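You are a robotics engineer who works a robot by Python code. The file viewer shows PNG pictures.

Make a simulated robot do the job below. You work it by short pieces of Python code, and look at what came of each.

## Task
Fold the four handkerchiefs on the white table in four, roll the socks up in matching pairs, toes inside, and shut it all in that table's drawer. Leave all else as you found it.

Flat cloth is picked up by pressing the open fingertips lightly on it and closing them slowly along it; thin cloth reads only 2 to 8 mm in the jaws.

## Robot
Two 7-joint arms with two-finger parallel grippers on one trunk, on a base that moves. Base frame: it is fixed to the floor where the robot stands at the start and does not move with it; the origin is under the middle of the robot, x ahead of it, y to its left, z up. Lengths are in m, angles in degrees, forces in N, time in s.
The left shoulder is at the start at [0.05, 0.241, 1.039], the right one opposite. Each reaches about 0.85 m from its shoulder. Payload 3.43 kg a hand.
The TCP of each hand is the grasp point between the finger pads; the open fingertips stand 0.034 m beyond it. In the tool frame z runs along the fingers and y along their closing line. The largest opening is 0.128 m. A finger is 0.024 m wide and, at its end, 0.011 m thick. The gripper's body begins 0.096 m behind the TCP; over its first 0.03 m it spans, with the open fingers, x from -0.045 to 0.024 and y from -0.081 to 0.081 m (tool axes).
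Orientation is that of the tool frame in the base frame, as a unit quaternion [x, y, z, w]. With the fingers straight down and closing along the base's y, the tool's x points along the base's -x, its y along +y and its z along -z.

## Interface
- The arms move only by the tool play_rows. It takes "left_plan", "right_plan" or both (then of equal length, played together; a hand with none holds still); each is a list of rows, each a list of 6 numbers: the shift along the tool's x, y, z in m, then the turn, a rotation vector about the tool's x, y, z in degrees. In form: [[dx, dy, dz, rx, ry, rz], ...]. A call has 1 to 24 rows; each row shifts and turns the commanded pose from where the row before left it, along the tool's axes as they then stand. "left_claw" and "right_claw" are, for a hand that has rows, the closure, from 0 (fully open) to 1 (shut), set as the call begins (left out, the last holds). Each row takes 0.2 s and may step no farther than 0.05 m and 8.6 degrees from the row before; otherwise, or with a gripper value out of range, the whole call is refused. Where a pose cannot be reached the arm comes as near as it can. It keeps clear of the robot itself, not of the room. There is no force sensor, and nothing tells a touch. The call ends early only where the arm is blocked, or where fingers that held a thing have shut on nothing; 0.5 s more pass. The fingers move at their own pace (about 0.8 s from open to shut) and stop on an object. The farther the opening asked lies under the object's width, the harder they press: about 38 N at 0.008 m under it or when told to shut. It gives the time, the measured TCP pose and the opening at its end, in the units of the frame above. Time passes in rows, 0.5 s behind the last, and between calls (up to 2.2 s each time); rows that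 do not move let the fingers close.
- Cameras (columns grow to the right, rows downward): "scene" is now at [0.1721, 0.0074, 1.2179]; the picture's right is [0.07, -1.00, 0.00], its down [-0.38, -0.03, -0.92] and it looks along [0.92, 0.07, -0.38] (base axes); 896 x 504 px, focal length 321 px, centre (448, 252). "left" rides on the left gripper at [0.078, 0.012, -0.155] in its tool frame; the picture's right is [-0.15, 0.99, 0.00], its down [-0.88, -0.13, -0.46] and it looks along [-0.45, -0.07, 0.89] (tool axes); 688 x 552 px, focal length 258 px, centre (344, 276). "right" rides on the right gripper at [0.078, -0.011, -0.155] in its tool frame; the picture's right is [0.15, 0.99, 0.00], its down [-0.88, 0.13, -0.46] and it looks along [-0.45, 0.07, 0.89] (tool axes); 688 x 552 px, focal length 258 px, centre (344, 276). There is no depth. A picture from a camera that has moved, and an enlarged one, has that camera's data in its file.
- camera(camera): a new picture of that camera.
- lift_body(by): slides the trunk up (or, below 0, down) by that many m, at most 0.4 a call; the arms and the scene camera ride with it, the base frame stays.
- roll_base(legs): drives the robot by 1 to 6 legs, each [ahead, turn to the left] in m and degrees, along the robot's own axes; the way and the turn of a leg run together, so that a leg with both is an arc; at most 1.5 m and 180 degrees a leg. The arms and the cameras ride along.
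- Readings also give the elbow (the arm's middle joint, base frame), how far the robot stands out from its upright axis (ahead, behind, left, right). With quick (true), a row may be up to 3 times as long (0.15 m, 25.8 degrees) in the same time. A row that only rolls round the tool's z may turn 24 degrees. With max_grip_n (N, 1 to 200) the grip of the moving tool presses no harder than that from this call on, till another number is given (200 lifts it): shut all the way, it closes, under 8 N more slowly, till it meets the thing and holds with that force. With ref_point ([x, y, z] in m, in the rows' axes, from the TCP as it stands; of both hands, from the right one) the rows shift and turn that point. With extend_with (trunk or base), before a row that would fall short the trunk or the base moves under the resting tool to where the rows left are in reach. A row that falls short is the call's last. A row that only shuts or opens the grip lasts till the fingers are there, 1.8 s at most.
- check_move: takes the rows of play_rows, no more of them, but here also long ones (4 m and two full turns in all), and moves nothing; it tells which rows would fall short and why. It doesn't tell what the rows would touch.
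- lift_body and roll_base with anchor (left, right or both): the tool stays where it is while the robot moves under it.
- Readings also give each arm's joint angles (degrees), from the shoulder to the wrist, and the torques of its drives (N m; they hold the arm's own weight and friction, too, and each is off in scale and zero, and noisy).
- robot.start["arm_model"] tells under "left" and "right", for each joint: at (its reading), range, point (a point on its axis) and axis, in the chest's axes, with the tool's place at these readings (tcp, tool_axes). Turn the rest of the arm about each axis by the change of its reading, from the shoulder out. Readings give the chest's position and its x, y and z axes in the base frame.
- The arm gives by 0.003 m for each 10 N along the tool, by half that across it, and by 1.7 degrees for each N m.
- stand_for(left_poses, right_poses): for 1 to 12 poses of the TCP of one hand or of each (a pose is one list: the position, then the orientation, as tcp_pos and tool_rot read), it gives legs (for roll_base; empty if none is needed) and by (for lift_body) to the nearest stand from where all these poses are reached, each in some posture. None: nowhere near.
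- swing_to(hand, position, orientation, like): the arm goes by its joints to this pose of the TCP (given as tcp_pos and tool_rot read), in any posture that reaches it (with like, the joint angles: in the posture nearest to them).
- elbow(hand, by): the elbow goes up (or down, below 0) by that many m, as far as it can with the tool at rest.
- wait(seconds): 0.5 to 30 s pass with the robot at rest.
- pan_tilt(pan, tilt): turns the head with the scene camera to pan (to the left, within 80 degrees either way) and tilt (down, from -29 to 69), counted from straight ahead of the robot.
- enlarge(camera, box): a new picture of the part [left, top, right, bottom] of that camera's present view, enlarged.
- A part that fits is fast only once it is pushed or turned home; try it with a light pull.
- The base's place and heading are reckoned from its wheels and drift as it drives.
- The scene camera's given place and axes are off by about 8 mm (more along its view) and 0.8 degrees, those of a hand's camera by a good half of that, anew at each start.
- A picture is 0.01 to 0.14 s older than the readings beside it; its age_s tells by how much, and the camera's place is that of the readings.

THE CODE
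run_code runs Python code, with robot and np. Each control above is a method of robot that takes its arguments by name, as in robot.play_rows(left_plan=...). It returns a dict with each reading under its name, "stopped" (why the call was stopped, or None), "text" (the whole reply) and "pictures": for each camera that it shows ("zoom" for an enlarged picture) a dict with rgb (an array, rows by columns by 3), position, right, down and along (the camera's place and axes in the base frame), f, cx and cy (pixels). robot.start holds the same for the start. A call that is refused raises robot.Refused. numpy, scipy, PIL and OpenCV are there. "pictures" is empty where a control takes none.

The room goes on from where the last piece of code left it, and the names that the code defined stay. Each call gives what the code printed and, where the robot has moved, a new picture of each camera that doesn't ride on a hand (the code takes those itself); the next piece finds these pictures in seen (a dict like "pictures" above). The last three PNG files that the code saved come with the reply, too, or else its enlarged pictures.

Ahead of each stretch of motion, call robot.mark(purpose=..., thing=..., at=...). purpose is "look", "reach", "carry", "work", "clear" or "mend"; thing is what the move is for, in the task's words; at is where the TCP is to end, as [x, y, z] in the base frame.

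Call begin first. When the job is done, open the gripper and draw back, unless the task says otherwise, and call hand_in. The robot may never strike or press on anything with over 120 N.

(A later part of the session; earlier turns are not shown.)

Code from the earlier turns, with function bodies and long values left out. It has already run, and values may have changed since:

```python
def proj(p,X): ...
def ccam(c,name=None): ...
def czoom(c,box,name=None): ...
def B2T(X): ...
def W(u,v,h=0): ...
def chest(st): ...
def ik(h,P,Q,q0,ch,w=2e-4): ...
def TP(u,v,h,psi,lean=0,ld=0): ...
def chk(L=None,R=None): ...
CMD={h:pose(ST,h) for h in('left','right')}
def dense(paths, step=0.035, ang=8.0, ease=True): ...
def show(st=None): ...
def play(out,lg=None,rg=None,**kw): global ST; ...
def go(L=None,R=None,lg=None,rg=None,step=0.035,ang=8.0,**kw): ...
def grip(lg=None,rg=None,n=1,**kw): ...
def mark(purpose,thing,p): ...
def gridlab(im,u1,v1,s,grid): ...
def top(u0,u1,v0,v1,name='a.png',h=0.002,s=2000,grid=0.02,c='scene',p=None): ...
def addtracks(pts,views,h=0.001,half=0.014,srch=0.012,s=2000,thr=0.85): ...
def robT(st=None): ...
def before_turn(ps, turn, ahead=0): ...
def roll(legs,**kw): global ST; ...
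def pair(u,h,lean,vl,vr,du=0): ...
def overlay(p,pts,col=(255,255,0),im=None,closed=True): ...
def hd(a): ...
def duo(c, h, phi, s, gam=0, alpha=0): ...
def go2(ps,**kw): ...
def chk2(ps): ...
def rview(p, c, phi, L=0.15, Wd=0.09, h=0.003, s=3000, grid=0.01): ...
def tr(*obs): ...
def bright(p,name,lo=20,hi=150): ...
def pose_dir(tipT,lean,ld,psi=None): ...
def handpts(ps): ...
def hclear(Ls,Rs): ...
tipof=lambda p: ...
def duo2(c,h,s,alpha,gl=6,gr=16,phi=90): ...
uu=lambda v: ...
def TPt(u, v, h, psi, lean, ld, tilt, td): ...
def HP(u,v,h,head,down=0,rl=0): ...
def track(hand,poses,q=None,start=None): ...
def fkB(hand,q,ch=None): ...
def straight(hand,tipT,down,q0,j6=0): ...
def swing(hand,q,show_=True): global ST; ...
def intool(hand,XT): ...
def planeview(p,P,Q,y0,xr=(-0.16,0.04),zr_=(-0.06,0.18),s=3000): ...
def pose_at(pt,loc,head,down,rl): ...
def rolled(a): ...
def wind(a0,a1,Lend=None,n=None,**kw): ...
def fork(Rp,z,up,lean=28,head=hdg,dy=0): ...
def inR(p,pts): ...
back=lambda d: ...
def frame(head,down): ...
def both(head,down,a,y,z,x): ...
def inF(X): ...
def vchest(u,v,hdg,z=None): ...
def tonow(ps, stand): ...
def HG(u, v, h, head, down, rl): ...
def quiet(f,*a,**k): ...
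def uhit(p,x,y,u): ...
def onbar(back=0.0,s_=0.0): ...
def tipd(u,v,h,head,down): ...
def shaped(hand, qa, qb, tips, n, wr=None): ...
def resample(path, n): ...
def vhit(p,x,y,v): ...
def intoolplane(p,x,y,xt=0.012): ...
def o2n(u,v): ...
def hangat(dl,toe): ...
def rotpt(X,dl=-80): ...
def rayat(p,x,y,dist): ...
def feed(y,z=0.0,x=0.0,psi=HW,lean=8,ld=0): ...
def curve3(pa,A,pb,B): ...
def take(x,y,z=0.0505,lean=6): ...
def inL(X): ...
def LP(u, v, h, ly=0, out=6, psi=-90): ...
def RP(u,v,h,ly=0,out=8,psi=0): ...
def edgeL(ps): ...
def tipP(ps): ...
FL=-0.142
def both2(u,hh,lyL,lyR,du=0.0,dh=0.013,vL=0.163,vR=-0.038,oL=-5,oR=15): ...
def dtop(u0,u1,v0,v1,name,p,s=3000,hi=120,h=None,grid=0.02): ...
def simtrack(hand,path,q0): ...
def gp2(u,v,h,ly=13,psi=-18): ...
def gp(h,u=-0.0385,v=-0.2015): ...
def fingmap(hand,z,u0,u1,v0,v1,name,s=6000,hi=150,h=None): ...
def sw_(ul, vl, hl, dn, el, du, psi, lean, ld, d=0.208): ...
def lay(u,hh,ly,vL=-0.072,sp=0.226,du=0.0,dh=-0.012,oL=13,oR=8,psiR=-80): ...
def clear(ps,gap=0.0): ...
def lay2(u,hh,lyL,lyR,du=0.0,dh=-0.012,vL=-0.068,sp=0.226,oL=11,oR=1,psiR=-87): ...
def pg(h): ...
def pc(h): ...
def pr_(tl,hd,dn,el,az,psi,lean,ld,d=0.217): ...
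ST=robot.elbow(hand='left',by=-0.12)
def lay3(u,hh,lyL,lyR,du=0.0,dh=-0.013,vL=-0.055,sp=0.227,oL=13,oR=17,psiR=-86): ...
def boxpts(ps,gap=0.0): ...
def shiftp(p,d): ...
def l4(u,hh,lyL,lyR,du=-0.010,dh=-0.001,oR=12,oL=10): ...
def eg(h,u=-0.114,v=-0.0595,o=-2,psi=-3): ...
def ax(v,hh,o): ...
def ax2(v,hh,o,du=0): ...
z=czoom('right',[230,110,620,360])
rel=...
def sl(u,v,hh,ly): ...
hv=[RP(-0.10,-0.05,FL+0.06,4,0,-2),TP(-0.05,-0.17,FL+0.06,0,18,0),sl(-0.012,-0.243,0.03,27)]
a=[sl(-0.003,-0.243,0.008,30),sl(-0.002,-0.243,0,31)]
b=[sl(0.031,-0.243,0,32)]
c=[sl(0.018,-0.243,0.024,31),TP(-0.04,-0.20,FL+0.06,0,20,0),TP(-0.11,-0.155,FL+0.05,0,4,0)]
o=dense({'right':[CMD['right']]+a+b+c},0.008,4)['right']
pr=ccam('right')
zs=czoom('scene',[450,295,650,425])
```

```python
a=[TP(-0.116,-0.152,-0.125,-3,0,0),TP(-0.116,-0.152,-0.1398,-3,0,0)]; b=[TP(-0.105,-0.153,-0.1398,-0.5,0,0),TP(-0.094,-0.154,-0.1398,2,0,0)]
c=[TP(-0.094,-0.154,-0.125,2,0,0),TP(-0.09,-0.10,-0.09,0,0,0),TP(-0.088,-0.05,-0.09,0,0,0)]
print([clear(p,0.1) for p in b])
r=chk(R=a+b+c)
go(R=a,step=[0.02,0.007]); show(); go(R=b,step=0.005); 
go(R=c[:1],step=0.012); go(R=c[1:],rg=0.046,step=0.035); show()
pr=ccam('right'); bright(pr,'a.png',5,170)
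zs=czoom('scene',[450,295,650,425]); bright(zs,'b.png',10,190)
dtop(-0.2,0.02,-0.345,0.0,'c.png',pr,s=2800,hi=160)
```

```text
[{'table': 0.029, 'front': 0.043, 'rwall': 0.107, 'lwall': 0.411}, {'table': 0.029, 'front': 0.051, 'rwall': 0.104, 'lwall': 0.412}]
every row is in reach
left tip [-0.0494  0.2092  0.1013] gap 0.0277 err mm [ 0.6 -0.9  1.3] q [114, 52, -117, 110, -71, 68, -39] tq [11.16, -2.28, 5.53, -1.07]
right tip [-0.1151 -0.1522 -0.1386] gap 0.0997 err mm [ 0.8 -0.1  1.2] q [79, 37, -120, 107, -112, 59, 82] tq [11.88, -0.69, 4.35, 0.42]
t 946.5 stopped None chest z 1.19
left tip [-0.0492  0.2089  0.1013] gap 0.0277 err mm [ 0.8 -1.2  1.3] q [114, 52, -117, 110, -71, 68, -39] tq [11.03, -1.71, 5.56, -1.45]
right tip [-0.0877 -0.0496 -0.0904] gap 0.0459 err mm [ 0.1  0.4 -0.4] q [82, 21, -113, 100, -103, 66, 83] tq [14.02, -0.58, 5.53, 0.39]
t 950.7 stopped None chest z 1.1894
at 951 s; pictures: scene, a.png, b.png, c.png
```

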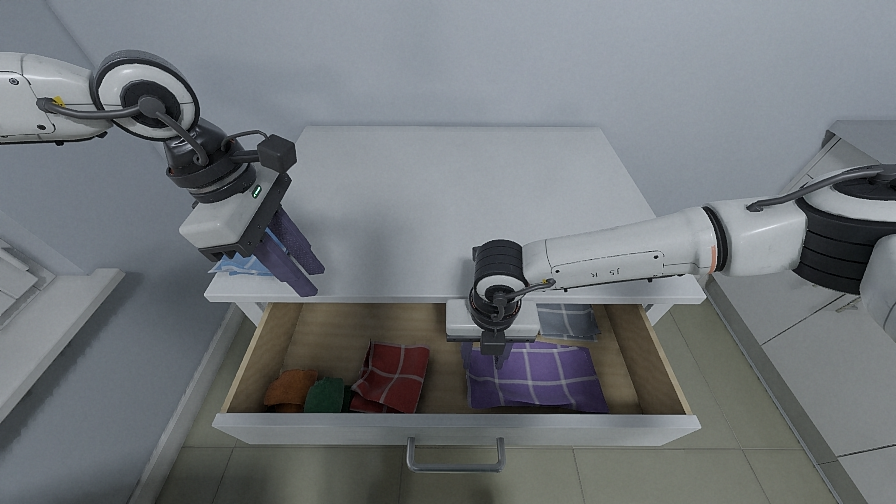

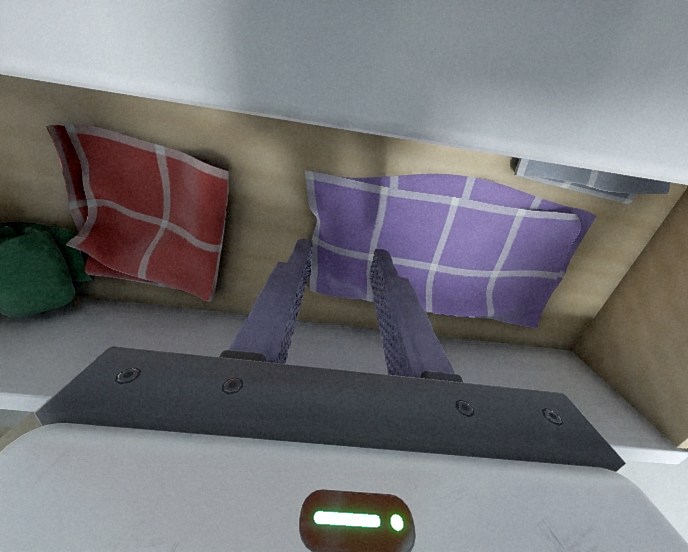

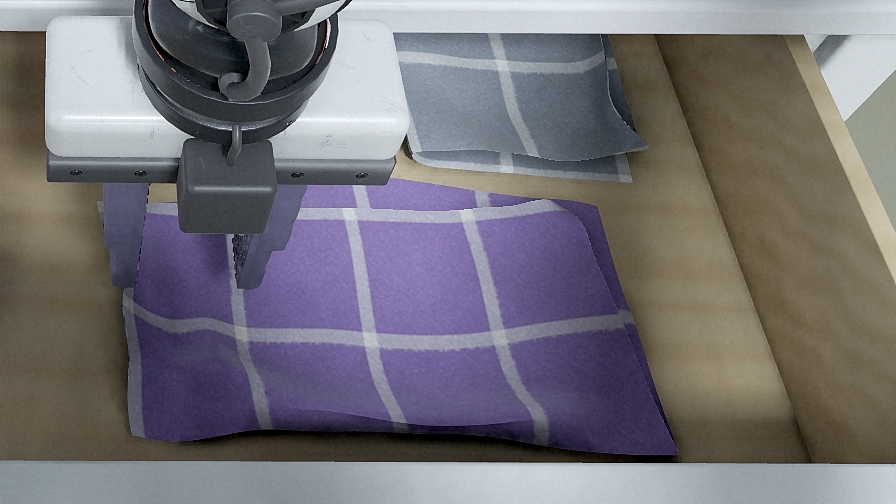

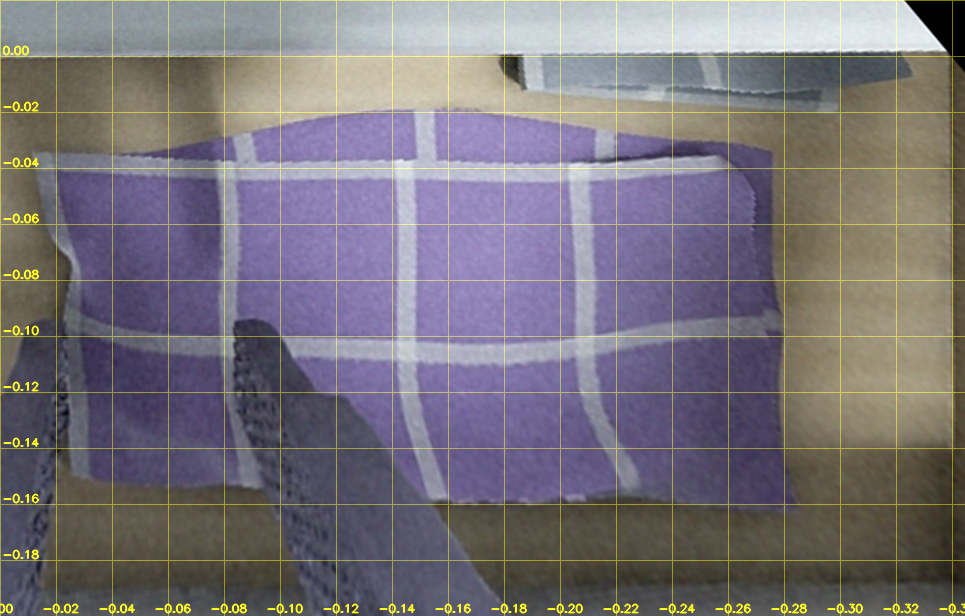

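```python
pl=ccam('left'); x=proj(pl,W(-0.09,-0.03,-0.135)); print(x)
zl=czoom('left',[x[0]-75,max(0,x[1]-70),x[0]+75,x[1]+40]); bright(zl,'a.png',5,150)
zr=czoom('right',[280,160,400,310]); bright(zr,'b.png',5,140)
zs=czoom('scene',[455,335,545,415]); bright(zs,'c.png',5,150)
```

```text
[355.6122  56.2708]
at 951 s; pictures: a.png, b.png, c.png
```

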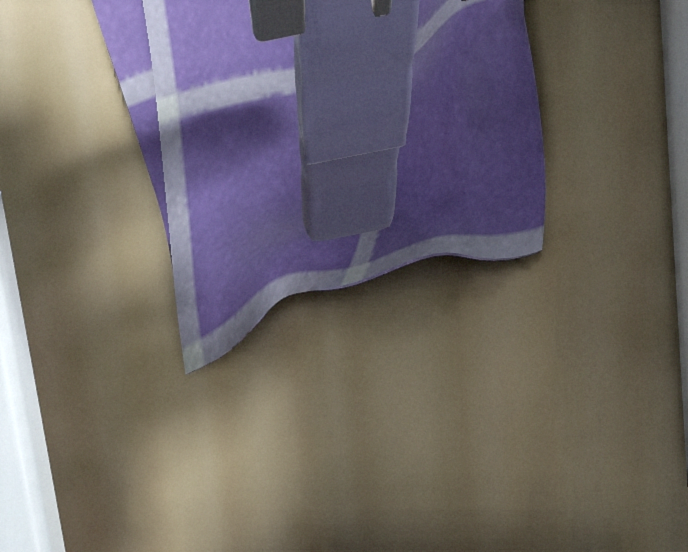

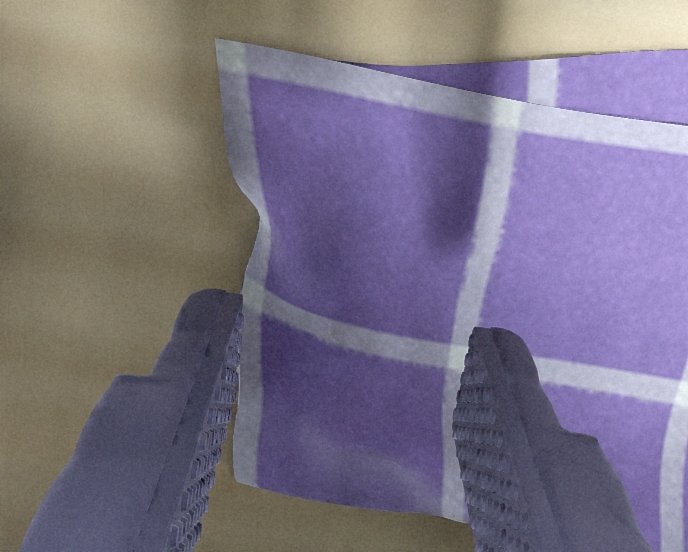

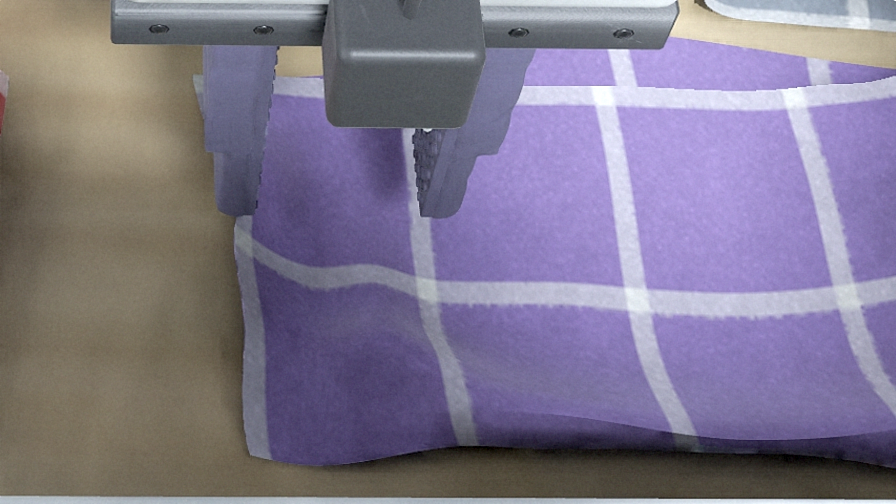

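```python
def eg(h,u=-0.092,v=-0.0445,o=-1.6,psi=0): return RP(u,v,h,0,o,psi)
path=[eg(-0.122),eg(-0.1408)]
mark('reach','purple handkerchief',path[-1])
go(R=path,rg=0.051,step=[0.02,0.007]); show()
zr=czoom('right',[250,150,450,350]); fingmap('right',zr,-0.16,-0.02,-0.11,0.01,'a.png',s=5000)
zl=czoom('left',[x[0]-75,max(0,x[1]-70),x[0]+75,x[1]+40]); bright(zl,'b.png',5,150)
```

```text
left tip [-0.0495  0.2092  0.1013] gap 0.0277 err mm [ 0.5 -0.9  1.3] q [114, 52, -117, 110, -71, 68, -39] tq [10.51, -2.29, 5.57, -1.01]
right tip [-0.0917 -0.044  -0.1393] gap 0.0507 err mm [0.3 0.3 1.5] q [77, 17, -115, 93, -106, 64, 84] tq [12.36, -1.71, 4.49, 0.09]
t 951.9 stopped None chest z 1.1895
at 952 s; pictures: scene, a.png, b.png
```

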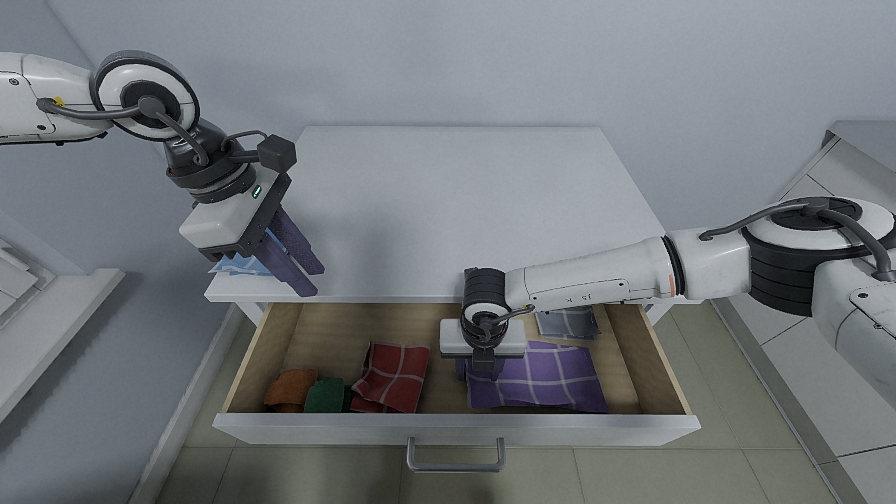

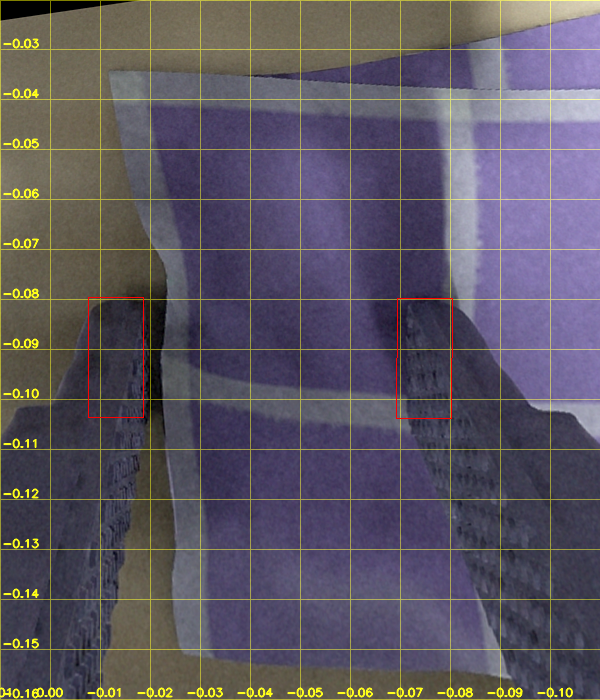

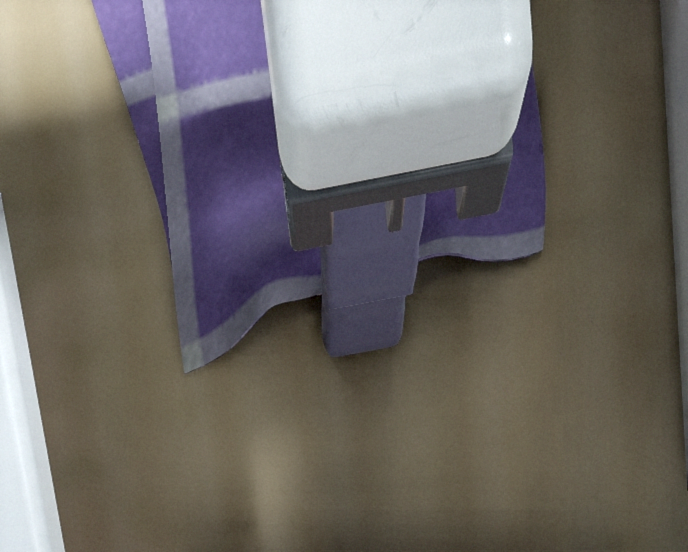

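```python
grip(rg=0.0,n=1,max_grip_n=22); show()
z=czoom('right',[250,130,450,350]); bright(z,'a.png',5,130)
zs=czoom('scene',[440,330,630,425]); bright(zs,'b.png',10,190)
zl=czoom('left',[x[0]-75,max(0,x[1]-70),x[0]+75,x[1]+40]); bright(zl,'c.png',5,150)
```

```text
left tip [-0.0495  0.2093  0.1012] gap 0.0277 err mm [ 0.5 -0.8  1.2] q [114, 52, -117, 110, -71, 68, -39] tq [10.37, -2.09, 5.74, -0.79]
right tip [-0.0911 -0.0433 -0.1388] gap 0.0031 err mm [0.8 1.2 2. ] q [77, 16, -115, 93, -106, 64, 83] tq [12.74, -0.04, 3.66, 0.36]
t 954.6 stopped None chest z 1.1894
at 955 s; pictures: scene, a.png, b.png, c.png
```

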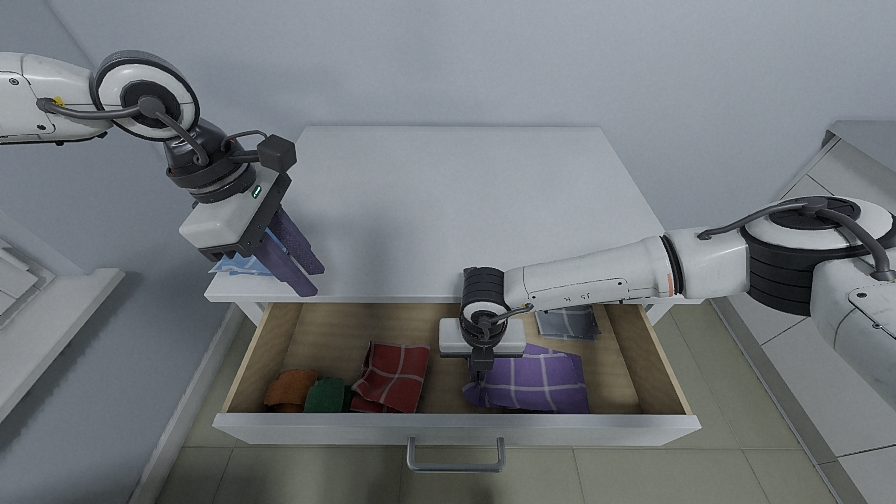

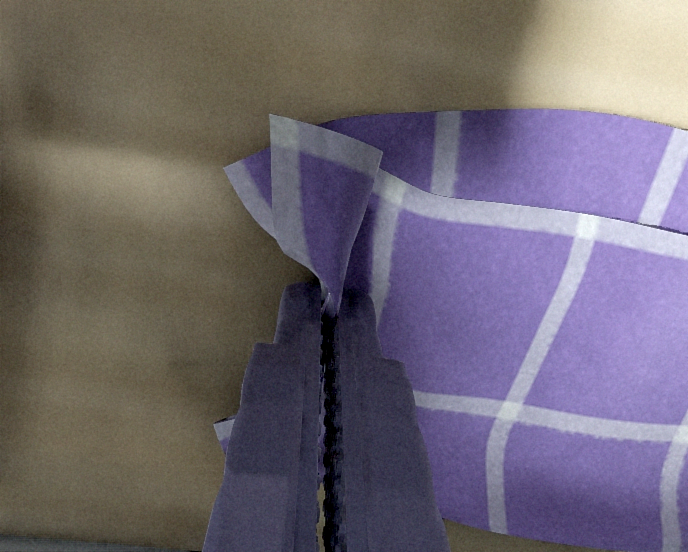

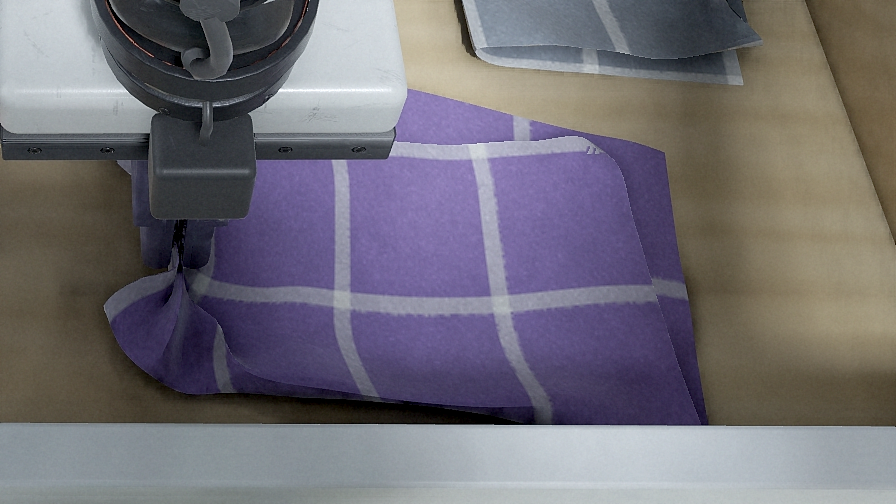

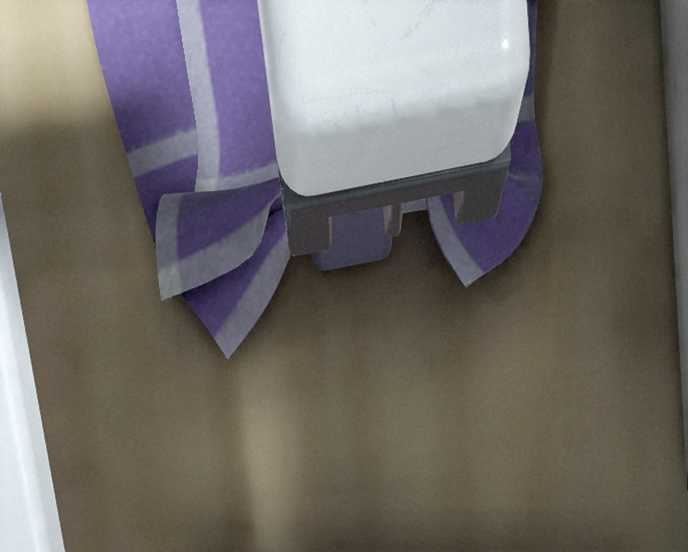

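```python
dtop(-0.2,0.02,-0.30,0.02,'c.png',zs,s=2800,hi=190)
def ax3(v,hh,o): return RP(-0.092+0.035*(v+0.045),v,FL+hh,0,o,0)
path=[ax3(-0.050,0.022,-1),ax3(-0.082,0.055,3),ax3(-0.125,0.066,9),ax3(-0.168,0.050,16),ax3(-0.192,0.030,21),ax3(-0.203,0.017,24)]
print([min(clear(p,0.003).values()) for p in path])
r=chk(R=path)
mark('work','purple handkerchief',path[-1])
go(R=path,step=[0.015,0.02,0.02,0.02,0.016,0.012],max_grip_n=200); show()
z=czoom('right',[200,110,470,360]); bright(z,'a.png',10,170)
zs=czoom('scene',[490,320,630,425]); bright(zs,'b.png',10,190)
```

```text
[0.048, 0.073, 0.075, 0.061, 0.027, 0.005]
every row is in reach
left tip [-0.0493  0.2091  0.1012] gap 0.0277 err mm [ 0.7 -1.   1.2] q [114, 52, -117, 110, -71, 68, -39] tq [10.93, -3.02, 5.74, -1.54]
right tip [-0.0968 -0.2029 -0.1254] gap 0.0031 err mm [ 0.7  0.2 -0.4] q [72, 60, -112, 101, -84, 40, 32] tq [11.46, 1.6, 4.82, 1.54]
t 957.6 stopped None chest z 1.1901
at 958 s; pictures: scene, c.png, a.png, b.png
```

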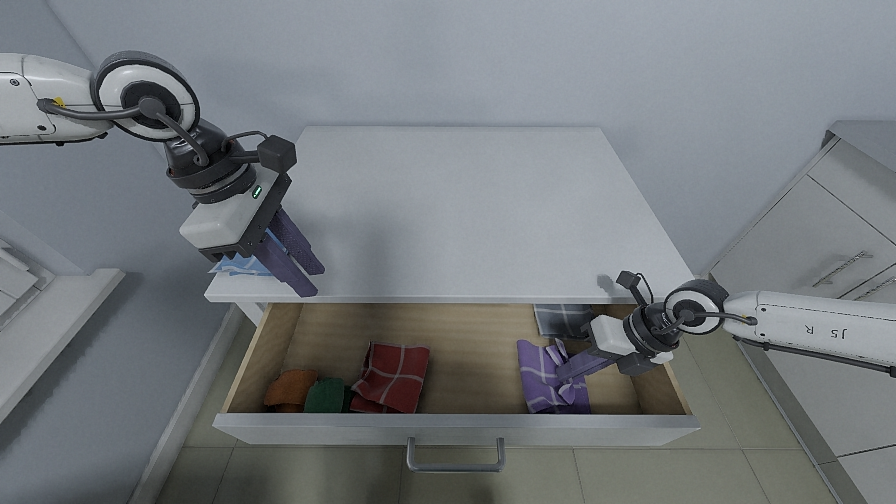

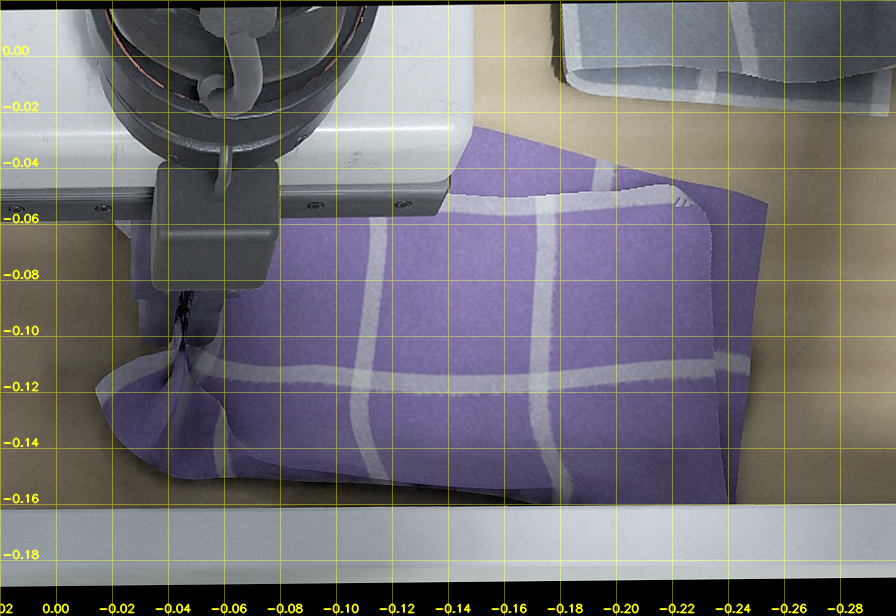

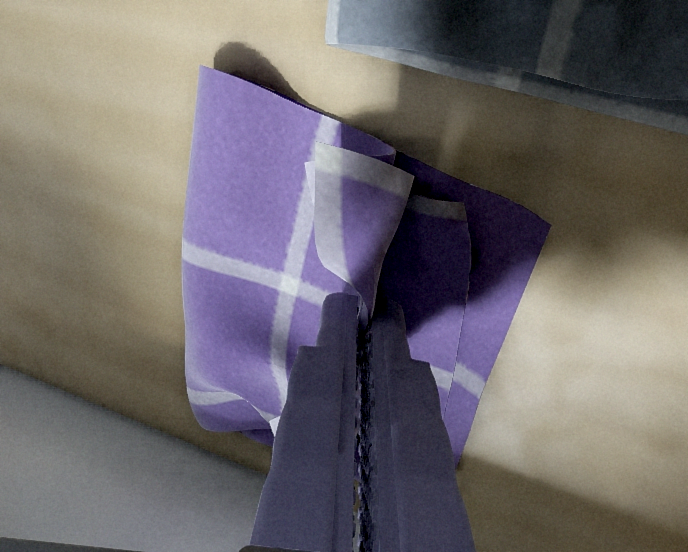

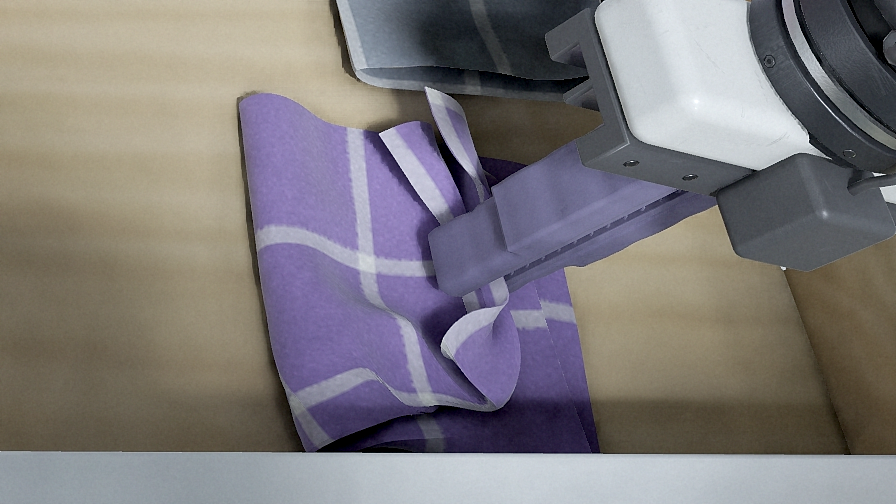

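```python
def rp(u,v,hh,o,psi=-4): return RP(u,v,FL+hh,0,o,psi)
pre=[rp(-0.108,-0.203,0.016,19)]
path=[rp(-0.109,-0.204,0.016,17),rp(-0.110,-0.210,0.0155,15),rp(-0.111,-0.219,0.015,13),rp(-0.112,-0.229,0.014,10),rp(-0.113,-0.239,0.013,8),rp(-0.114,-0.248,0.012,6),rp(-0.114,-0.255,0.012,4)]
print([min(clear(p,0.03).values()) for p in pre+path])
r=chk(R=pre+path)
go(R=pre,step=0.006,ang=3)
play({'right':path},rg=0.03); show()
z=czoom('right',[160,110,430,360]); bright(z,'a.png',10,170)
zs=czoom('scene',[490,320,630,425]); bright(zs,'b.png',10,190)
```

```text
[0.016, 0.019, 0.017, 0.015, 0.017, 0.018, 0.021, 0.024]
every row is in reach
left tip [-0.0493  0.2092  0.1011] gap 0.0277 err mm [ 0.7 -0.9  1.1] q [114, 52, -117, 110, -71, 68, -39] tq [10.96, -2.68, 5.83, -1.33]
right tip [-0.1132 -0.255  -0.1295] gap 0.03 err mm [0.7 0.1 0.5] q [80, 57, -119, 109, -108, 54, 62] tq [11.09, -0.12, 4.77, 0.99]
t 960.4 stopped None chest z 1.1896
at 960 s; pictures: scene, a.png, b.png
```

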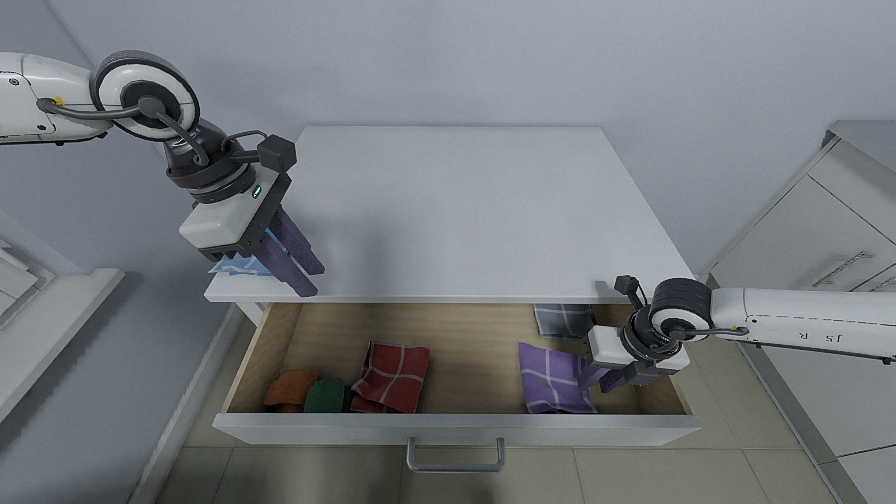

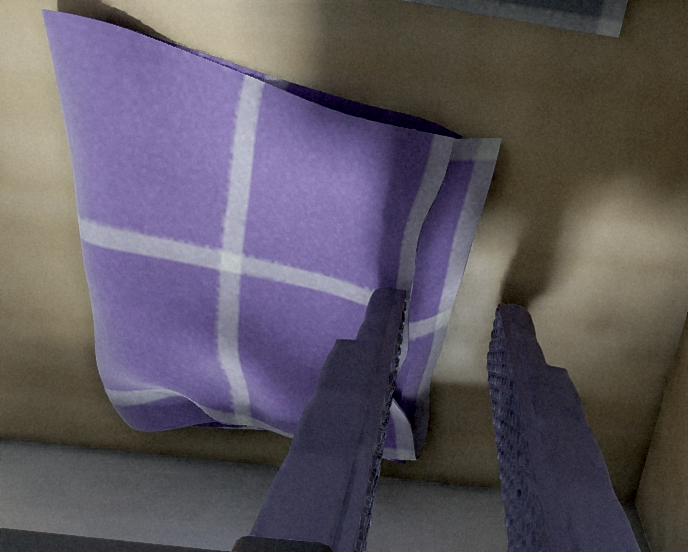

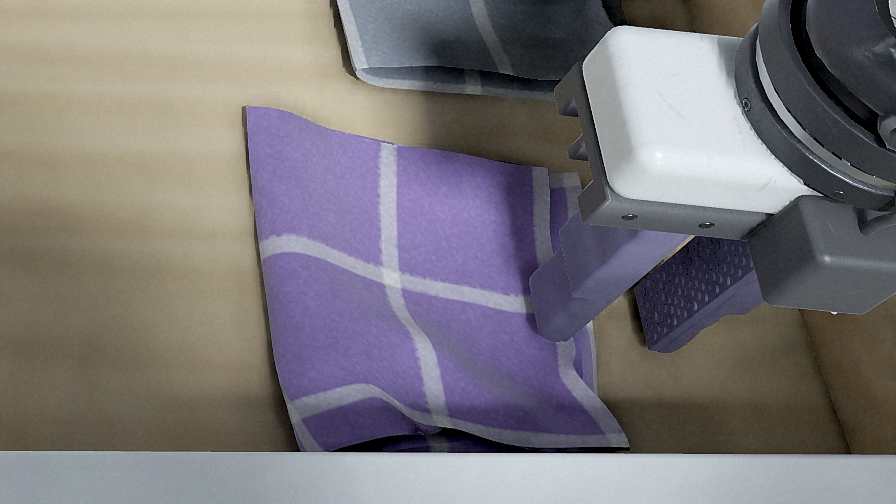

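```python
path=[rp(-0.114,-0.258,0.03,3),rp(-0.108,-0.215,0.065,1,-6),rp(-0.105,-0.19,0.06,0,-8)]
mark('clear','purple handkerchief',path[-1])
go(R=path,rg=0.05,step=[0.015,0.03,0.02]); show()
pr=ccam('right'); z=czoom('right',[230,130,470,350]); bright(z,'a.png',10,170)
zs=czoom('scene',[490,320,630,425]); bright(zs,'b.png',10,190)
dtop(-0.2,0.0,-0.30,-0.08,'c.png',z,s=3500,hi=150,h=FL+0.006)
```

```text
left tip [-0.0493  0.209   0.1012] gap 0.0277 err mm [ 0.7 -1.1  1.2] q [114, 52, -117, 110, -71, 68, -39] tq [10.62, -1.65, 5.57, -1.0]
right tip [-0.1047 -0.1894 -0.0819] gap 0.0501 err mm [0.1 0.8 0.1] q [84, 46, -115, 113, -107, 65, 79] tq [11.86, 0.3, 4.77, 0.92]
t 962.0 stopped None chest z 1.1902
at 962 s; pictures: scene, a.png, b.png, c.png
```

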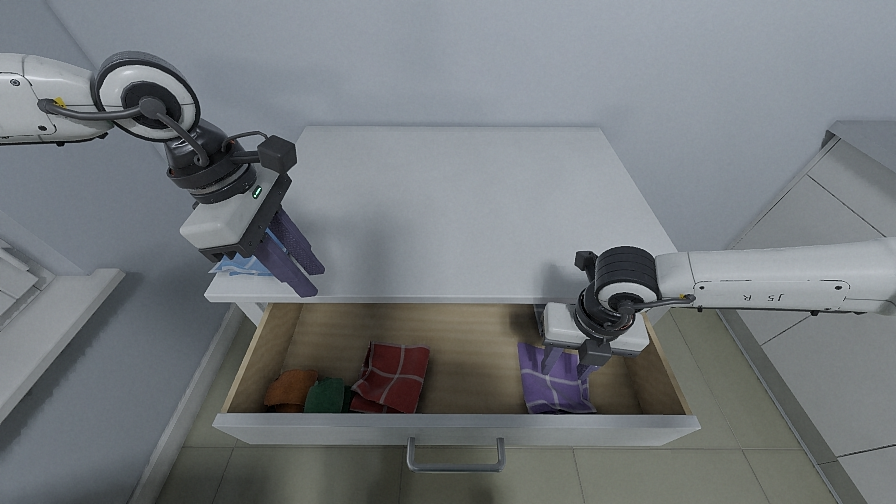

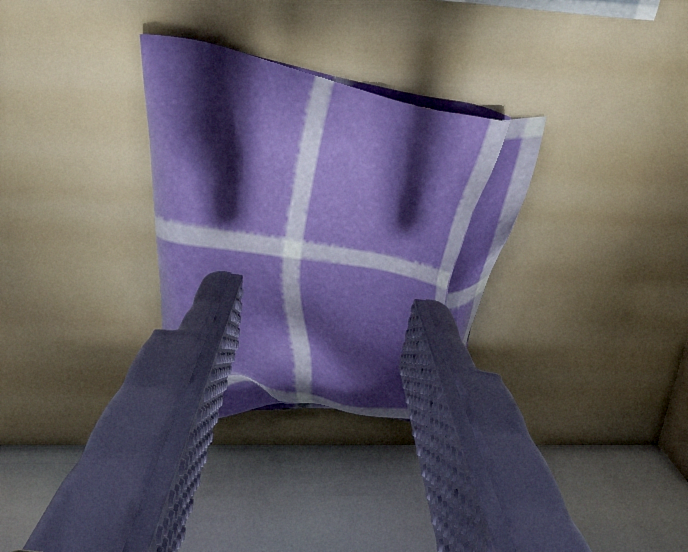

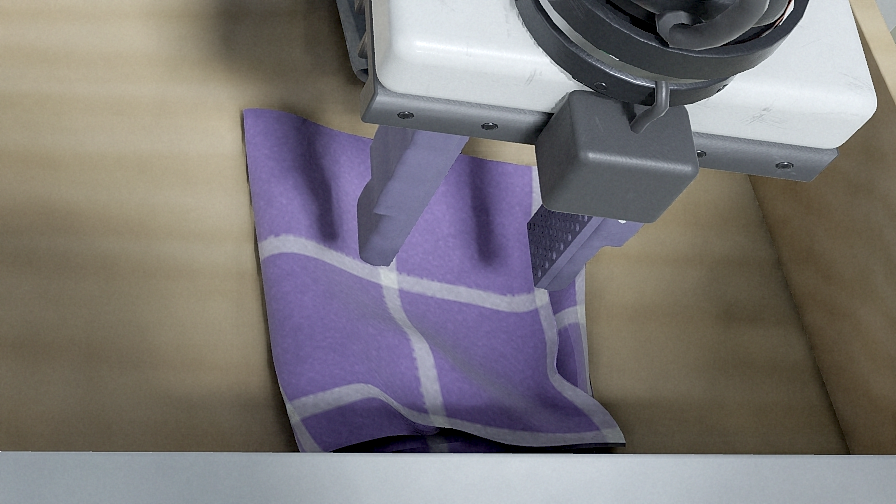

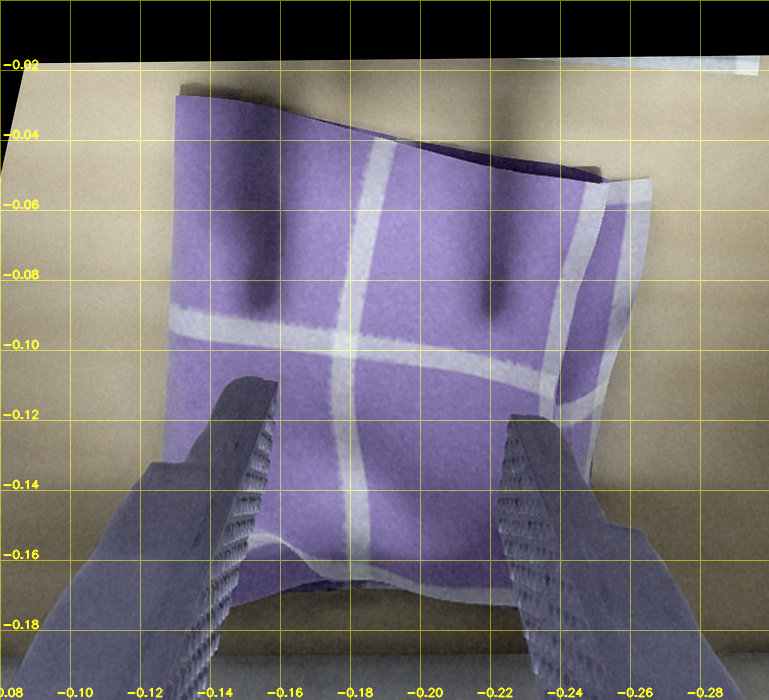

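```python
tr((zs,362,388),(z,250,382)); tr((zs,436,420),(z,303,396)); tr((zs,262,247),(z,157,228)); tr((zs,246,110),(z,141,35)); tr((zs,390,279),(z,294,249))
pl=ccam('left'); x=proj(pl,W(-0.10,-0.19,-0.13)); print(x)
zs=czoom('scene',[195,200,320,300]); bright(zs,'a.png',20,230)
```

```text
[-0.1453 -0.1588 -0.1205] [[10.0, 4.2], [-8.6, -4.1]]
[-0.1543 -0.1819 -0.1228] [[2.0, 0.7], [-1.6, -0.7]]
[-0.0887 -0.1291 -0.1305] [[2.9, 2.0], [-3.2, -2.1]]
[-0.0274 -0.1307 -0.1351] [[0.3, 0.3], [-0.4, -0.4]]
[-0.0983 -0.1788 -0.1358] [[1.1, 0.5], [-1.1, -0.6]]
[346.6378 -99.62  ]
at 962 s; pictures: a.png
```

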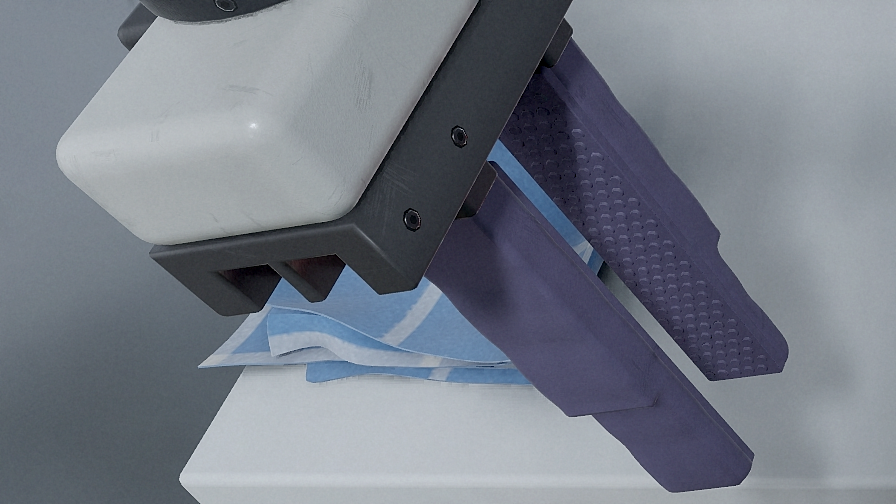

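```python
path=[TP(-0.01,0.30,0.10,-60,8,-70),TP(0.05,0.375,0.085,-25,3,-30),TP(0.07,0.39,0.07,0,0,0)]
r=chk(L=path); print(track('left',path))
mark('reach','blue handkerchief',TP(0.10,0.39,0.005,0))
if 'fall short' not in r['text']:
    go(L=path,lg=0.05,step=0.04); show()
    pl=ccam('left'); zl=czoom('left',[220,70,490,330]); bright(zl,'a.png',20,220)
    zs=czoom('scene',[195,205,320,295]); bright(zs,'b.png',20,230)
    dtop(-0.01,0.21,0.29,0.50,'c.png',zl,s=3800,hi=230,h=0.006)
```

```text
every row is in reach
(array([ 108.,   46., -124.,   71.,  -70.,   75.,   19.]), np.float64(0.0))
left tip [0.0713 0.3884 0.0714] gap 0.0498 err mm [ 1.2 -1.4  1.4] q [108, 46, -124, 71, -70, 75, 19] tq [14.05, -2.13, 4.97, -1.55]
right tip [-0.1048 -0.1894 -0.0819] gap 0.0501 err mm [-0.   0.8  0.1] q [84, 46, -115, 113, -107, 65, 79] tq [12.04, 0.0, 4.81, 1.0]
t 964.8 stopped None chest z 1.1899
at 965 s; pictures: scene, a.png, b.png, c.png
```

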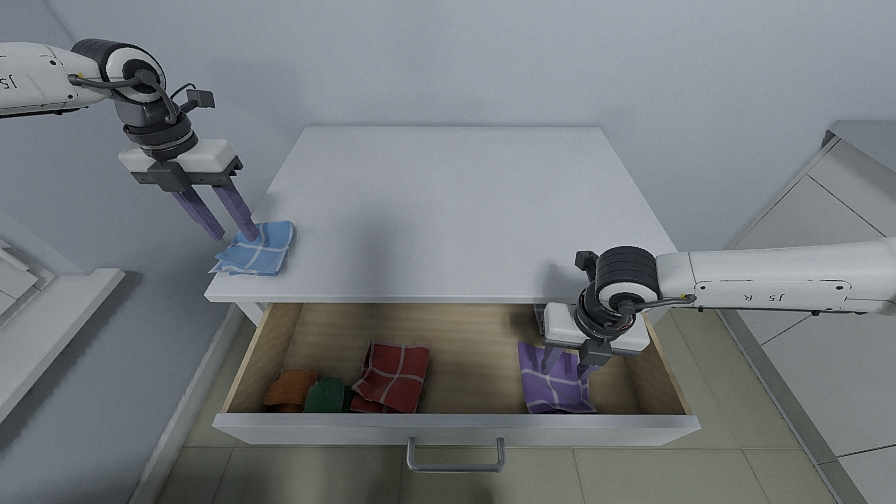

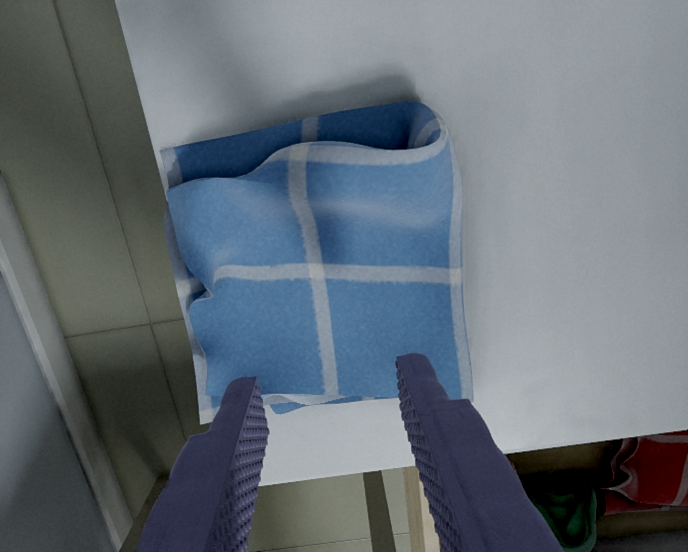

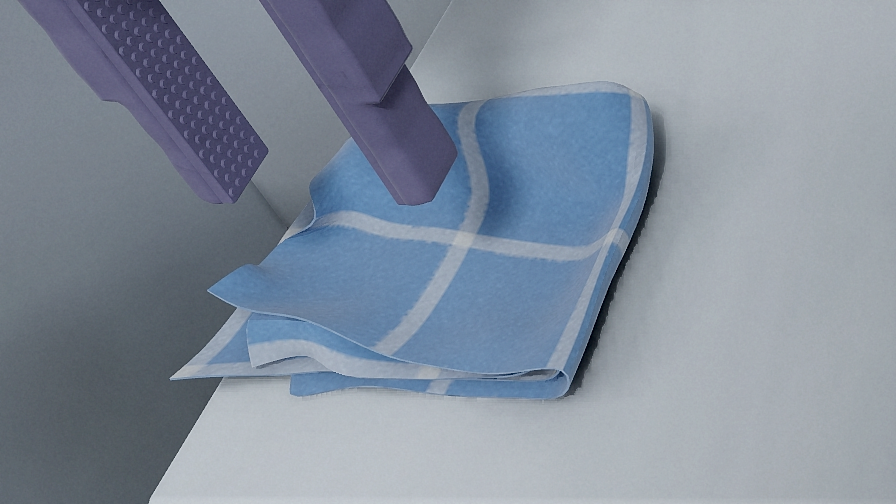

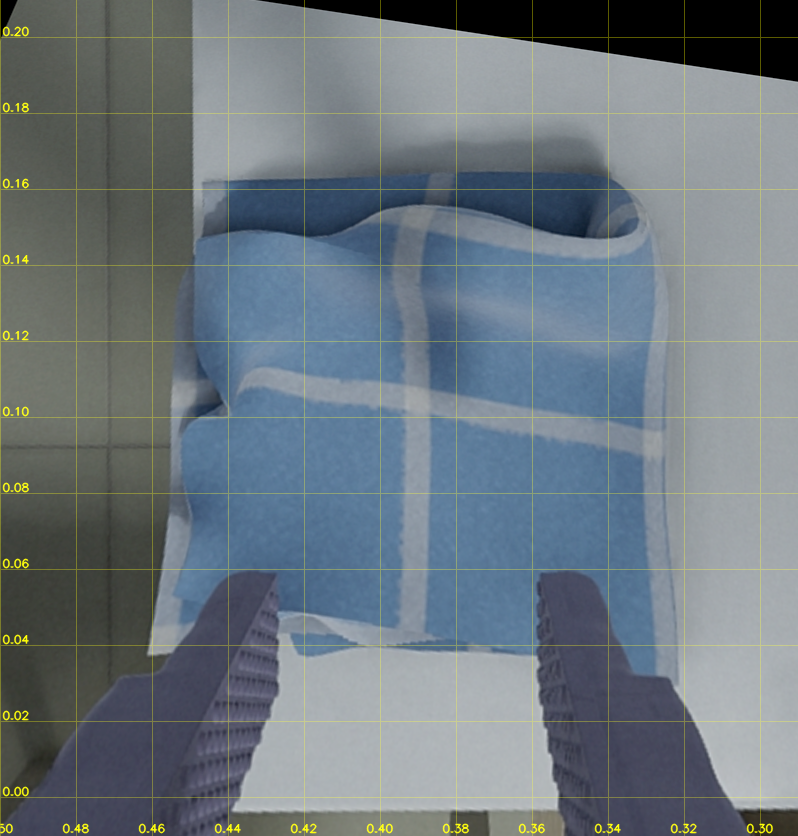

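```python
def SG(u,v,h,pitch,head=0): return TP(u,v,h,head-90,90-pitch,head)
print(np.round(SG(0,0,0,25)[1].as_matrix(),2))
sld=[TP(0.105,0.38,0.025,0),TP(0.11,0.38,0.005,0),TP(0.022,0.375,0.005,0)]
for hd in(0,-15,-30):
  for pitch in(15,25):
    app=[TP(0.02,0.375,0.04,-10,3,0),TP(-0.03,0.38,0.07,hd/2-50,30,hd),SG(-0.08,0.385,0.045,pitch+15,hd),SG(-0.06,0.385,0.015,pitch,hd),SG(-0.014,0.385,0.002,pitch,hd)]
    lay_=[SG(-0.02,0.37,0.07,pitch+15,hd-15),SG(-0.08,0.2,0.08,55,-70),SG(-0.10,-0.09,0.0,68,-90),SG(-0.10,-0.01,-0.13,62,-90)]
    print(hd,pitch,quiet(chk,L=sld+app)['text'][:150],track('left',sld+app),track('left',sld+app+lay_),clear(app[-1],0.09),clear(app[-1],0.005))
```

```text
[[ 0.07 -0.42  0.9 ]
 [-1.   -0.03  0.07]
 [ 0.   -0.91 -0.42]]
0 15 left hand would fall short: row 6, 7, 8 (row 6: joint 3, 4, 5 at its end (1 is at the shoulder); short by 0.025 m and 17.0 degrees; another posture of (array([ 113.,  113., -146.,  125., -163.,   12.,  -36.]), np.float64(0.0874)) (array([  74.,   24., -116.,   97., -104.,   33., -104.]), np.float64(0.0838)) {'table': 0.034, 'front': 0.0, 'rwall': 0.62, 'lwall': 0.008} {'table': 0.012, 'front': 0.0, 'rwall': 0.62, 'lwall': 0.008}
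0 25 left hand would fall short: row 7, 8 (row 7: joint 3, 4, 5 at its end (1 is at the shoulder); short by 0.04 m and 15.0 degrees; another posture of the (array([ 113.,  104., -146.,  126., -163.,   22.,  -27.]), np.float64(0.0628)) (array([  80.,   21., -125.,   97., -100.,   26., -101.]), np.float64(0.0593)) {'table': 0.039, 'front': 0.019, 'rwall': 0.623, 'lwall': 0.016} {'table': 0.014, 'front': 0.019, 'rwall': 0.623, 'lwall': 0.016}
-15 15 left hand would fall short: row 7, 8 (row 7: joint 3, 5 at its end (1 is at the shoulder); short by 0.033 m and 12.0 degrees; another posture of the a (array([  80.,   82., -144.,  111.,  -80.,  -49., -115.]), np.float64(0.0)) (array([-65., 146.,  29., 124., -97.,   7., -97.]), np.float64(0.1595)) {'table': 0.032, 'front': 0.036, 'rwall': 0.669, 'lwall': 0.024} {'table': 0.009, 'front': 0.036, 'rwall': 0.669, 'lwall': 0.028}
-15 25 left hand would fall short: row 7, 8 (row 7: joint 3, 5 at its end (1 is at the shoulder); short by 0.016 m and 6.0 degrees; another posture of the ar (array([ 109.,  103., -146.,  118., -163.,    4.,  -36.]), np.float64(0.0388)) (array([  82.,   20., -127.,   97.,  -99.,   24., -100.]), np.float64(0.0341)) {'table': 0.036, 'front': 0.039, 'rwall': 0.67, 'lwall': 0.027} {'table': 0.011, 'front': 0.039, 'rwall': 0.67, 'lwall': 0.029}
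-30 15 every row is in reach (array([ 153.,  146., -146.,  103.,  -76.,   57., -160.]), np.float64(0.055)) (array([  85.,   17., -132.,   97.,  -97.,   20.,  -99.]), np.float64(0.1108)) {'table': 0.029, 'front': 0.04, 'rwall': 0.712, 'lwall': 0.029} {'table': 0.005, 'front': 0.04, 'rwall': 0.713, 'lwall': 0.03}
-30 25 left hand would fall short: row 7, 8 (row 7: joint 3, 7 at its end (1 is at the shoulder); short by 0.009 m and 3.0 degrees; another posture of the ar (array([ 110.,  100., -146.,  113.,  -33.,    7., -171.]), np.float64(0.0326)) (array([  83.,   19., -128.,   97.,  -99.,   23., -100.]), np.float64(0.029)) {'table': 0.031, 'front': 0.068, 'rwall': 0.707, 'lwall': 0.034} {'table': 0.007, 'front': 0.068, 'rwall': 0.712, 'lwall': 0.031}
at 965 s; pictures: scene
```

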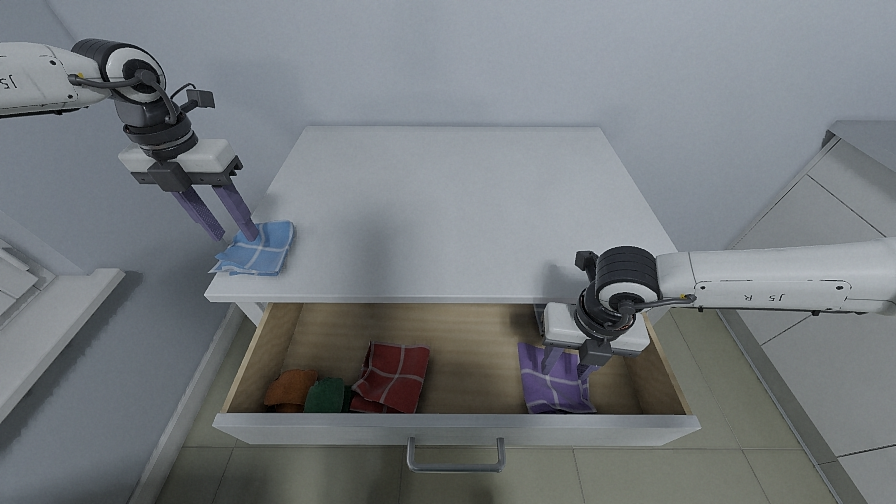

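```python
ch=chest(ST); rng=np.random.default_rng(0)
def SG2(u,v,h,pitch,head,side): return TP(u,v,h,head-90*side,90-pitch,head)
for side in(1,-1):
  for hd in(0,-15):
    P,Q=SG2(-0.014,0.385,0.002,25,hd,side); sols=[]
    for q0 in([40,70,-60,130,0,-60,-60],[40,70,-60,130,-150,60,100],[70,80,-100,130,-150,60,-50],[20,60,-45,130,20,-60,100],[70,80,-100,130,-20,-60,-80],[70,80,-100,130,-20,-60,90],[20,60,-40,130,-150,60,-60],[20,60,-40,130,150,60,-60]):
        q,e=ik('left',P,Q,np.array(q0,float),ch)
        if e<1e-3: print(side,hd,np.round(q).astype(int),'elbow',np.round(B2T(fkB('left',q)[2][3]),2))
```

```text
1 0 [  28   84  -81  124  -40  -47 -152] elbow [-0.41  0.56  0.31]
1 0 [ -32   30   12  125 -163   30  -74] elbow [-0.56  0.42  0.11]
1 0 [-33  32  11 125  13 -29 112] elbow [-0.56  0.43  0.12]
1 0 [  62   84 -117  124  -40  -50 -148] elbow [-0.39  0.56  0.32]
1 0 [-35  43   6 125  -2 -28 135] elbow [-0.54  0.47  0.15]
1 0 [ -32   30   12  125 -163   30  -74] elbow [-0.56  0.41  0.11]
1 0 [ -6  82 -45 125 141  45  23] elbow [-0.42  0.56  0.29]
1 -15 [  24   90  -76  117  -66  -28 -129] elbow [-0.42  0.57  0.33]
1 -15 [-41  57  10 117  34  -9 108] elbow [-0.53  0.52  0.21]
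1 -15 [  58   90 -110  117  -66  -28 -129] elbow [-0.42  0.57  0.33]
1 -15 [ -41   58   10  117 -152    8  -66] elbow [-0.52  0.52  0.22]
1 -15 [  3  90 -55 117 114  28  50] elbow [-0.42  0.57  0.33]
-1 0 [ 18  84 -70 124 -40 -47  27] elbow [-0.41  0.56  0.3 ]
-1 0 [ -32   28   13  124 -161   30  103] elbow [-0.56  0.41  0.11]
-1 0 [ 10  83 -62 124 -39 -46  26] elbow [-0.41  0.56  0.3 ]
-1 0 [  52   84 -106  124  -40  -49   31] elbow [-0.4   0.56  0.32]
-1 0 [  61   84 -116  124  -41  -50   32] elbow [-0.39  0.56  0.32]
-1 0 [  10   83  -62  124  141   46 -154] elbow [-0.41  0.56  0.3 ]
-1 -15 [ 24  90 -76 117 -66 -28  51] elbow [-0.42  0.57  0.33]
-1 -15 [ 24  90 -76 117 -66 -28  51] elbow [-0.42  0.57  0.33]
-1 -15 [  7  90 -59 117 -66 -28  51] elbow [-0.42  0.57  0.33]
-1 -15 [  58   90 -111  117  -67  -28   51] elbow [-0.42  0.57  0.33]
-1 -15 [  59   90 -111  117  -67  -28   51] elbow [-0.42  0.57  0.33]
-1 -15 [   4   90  -56  117  114   28 -130] elbow [-0.42  0.57  0.33]
at 965 s; pictures: none, as the robot has not moved
```

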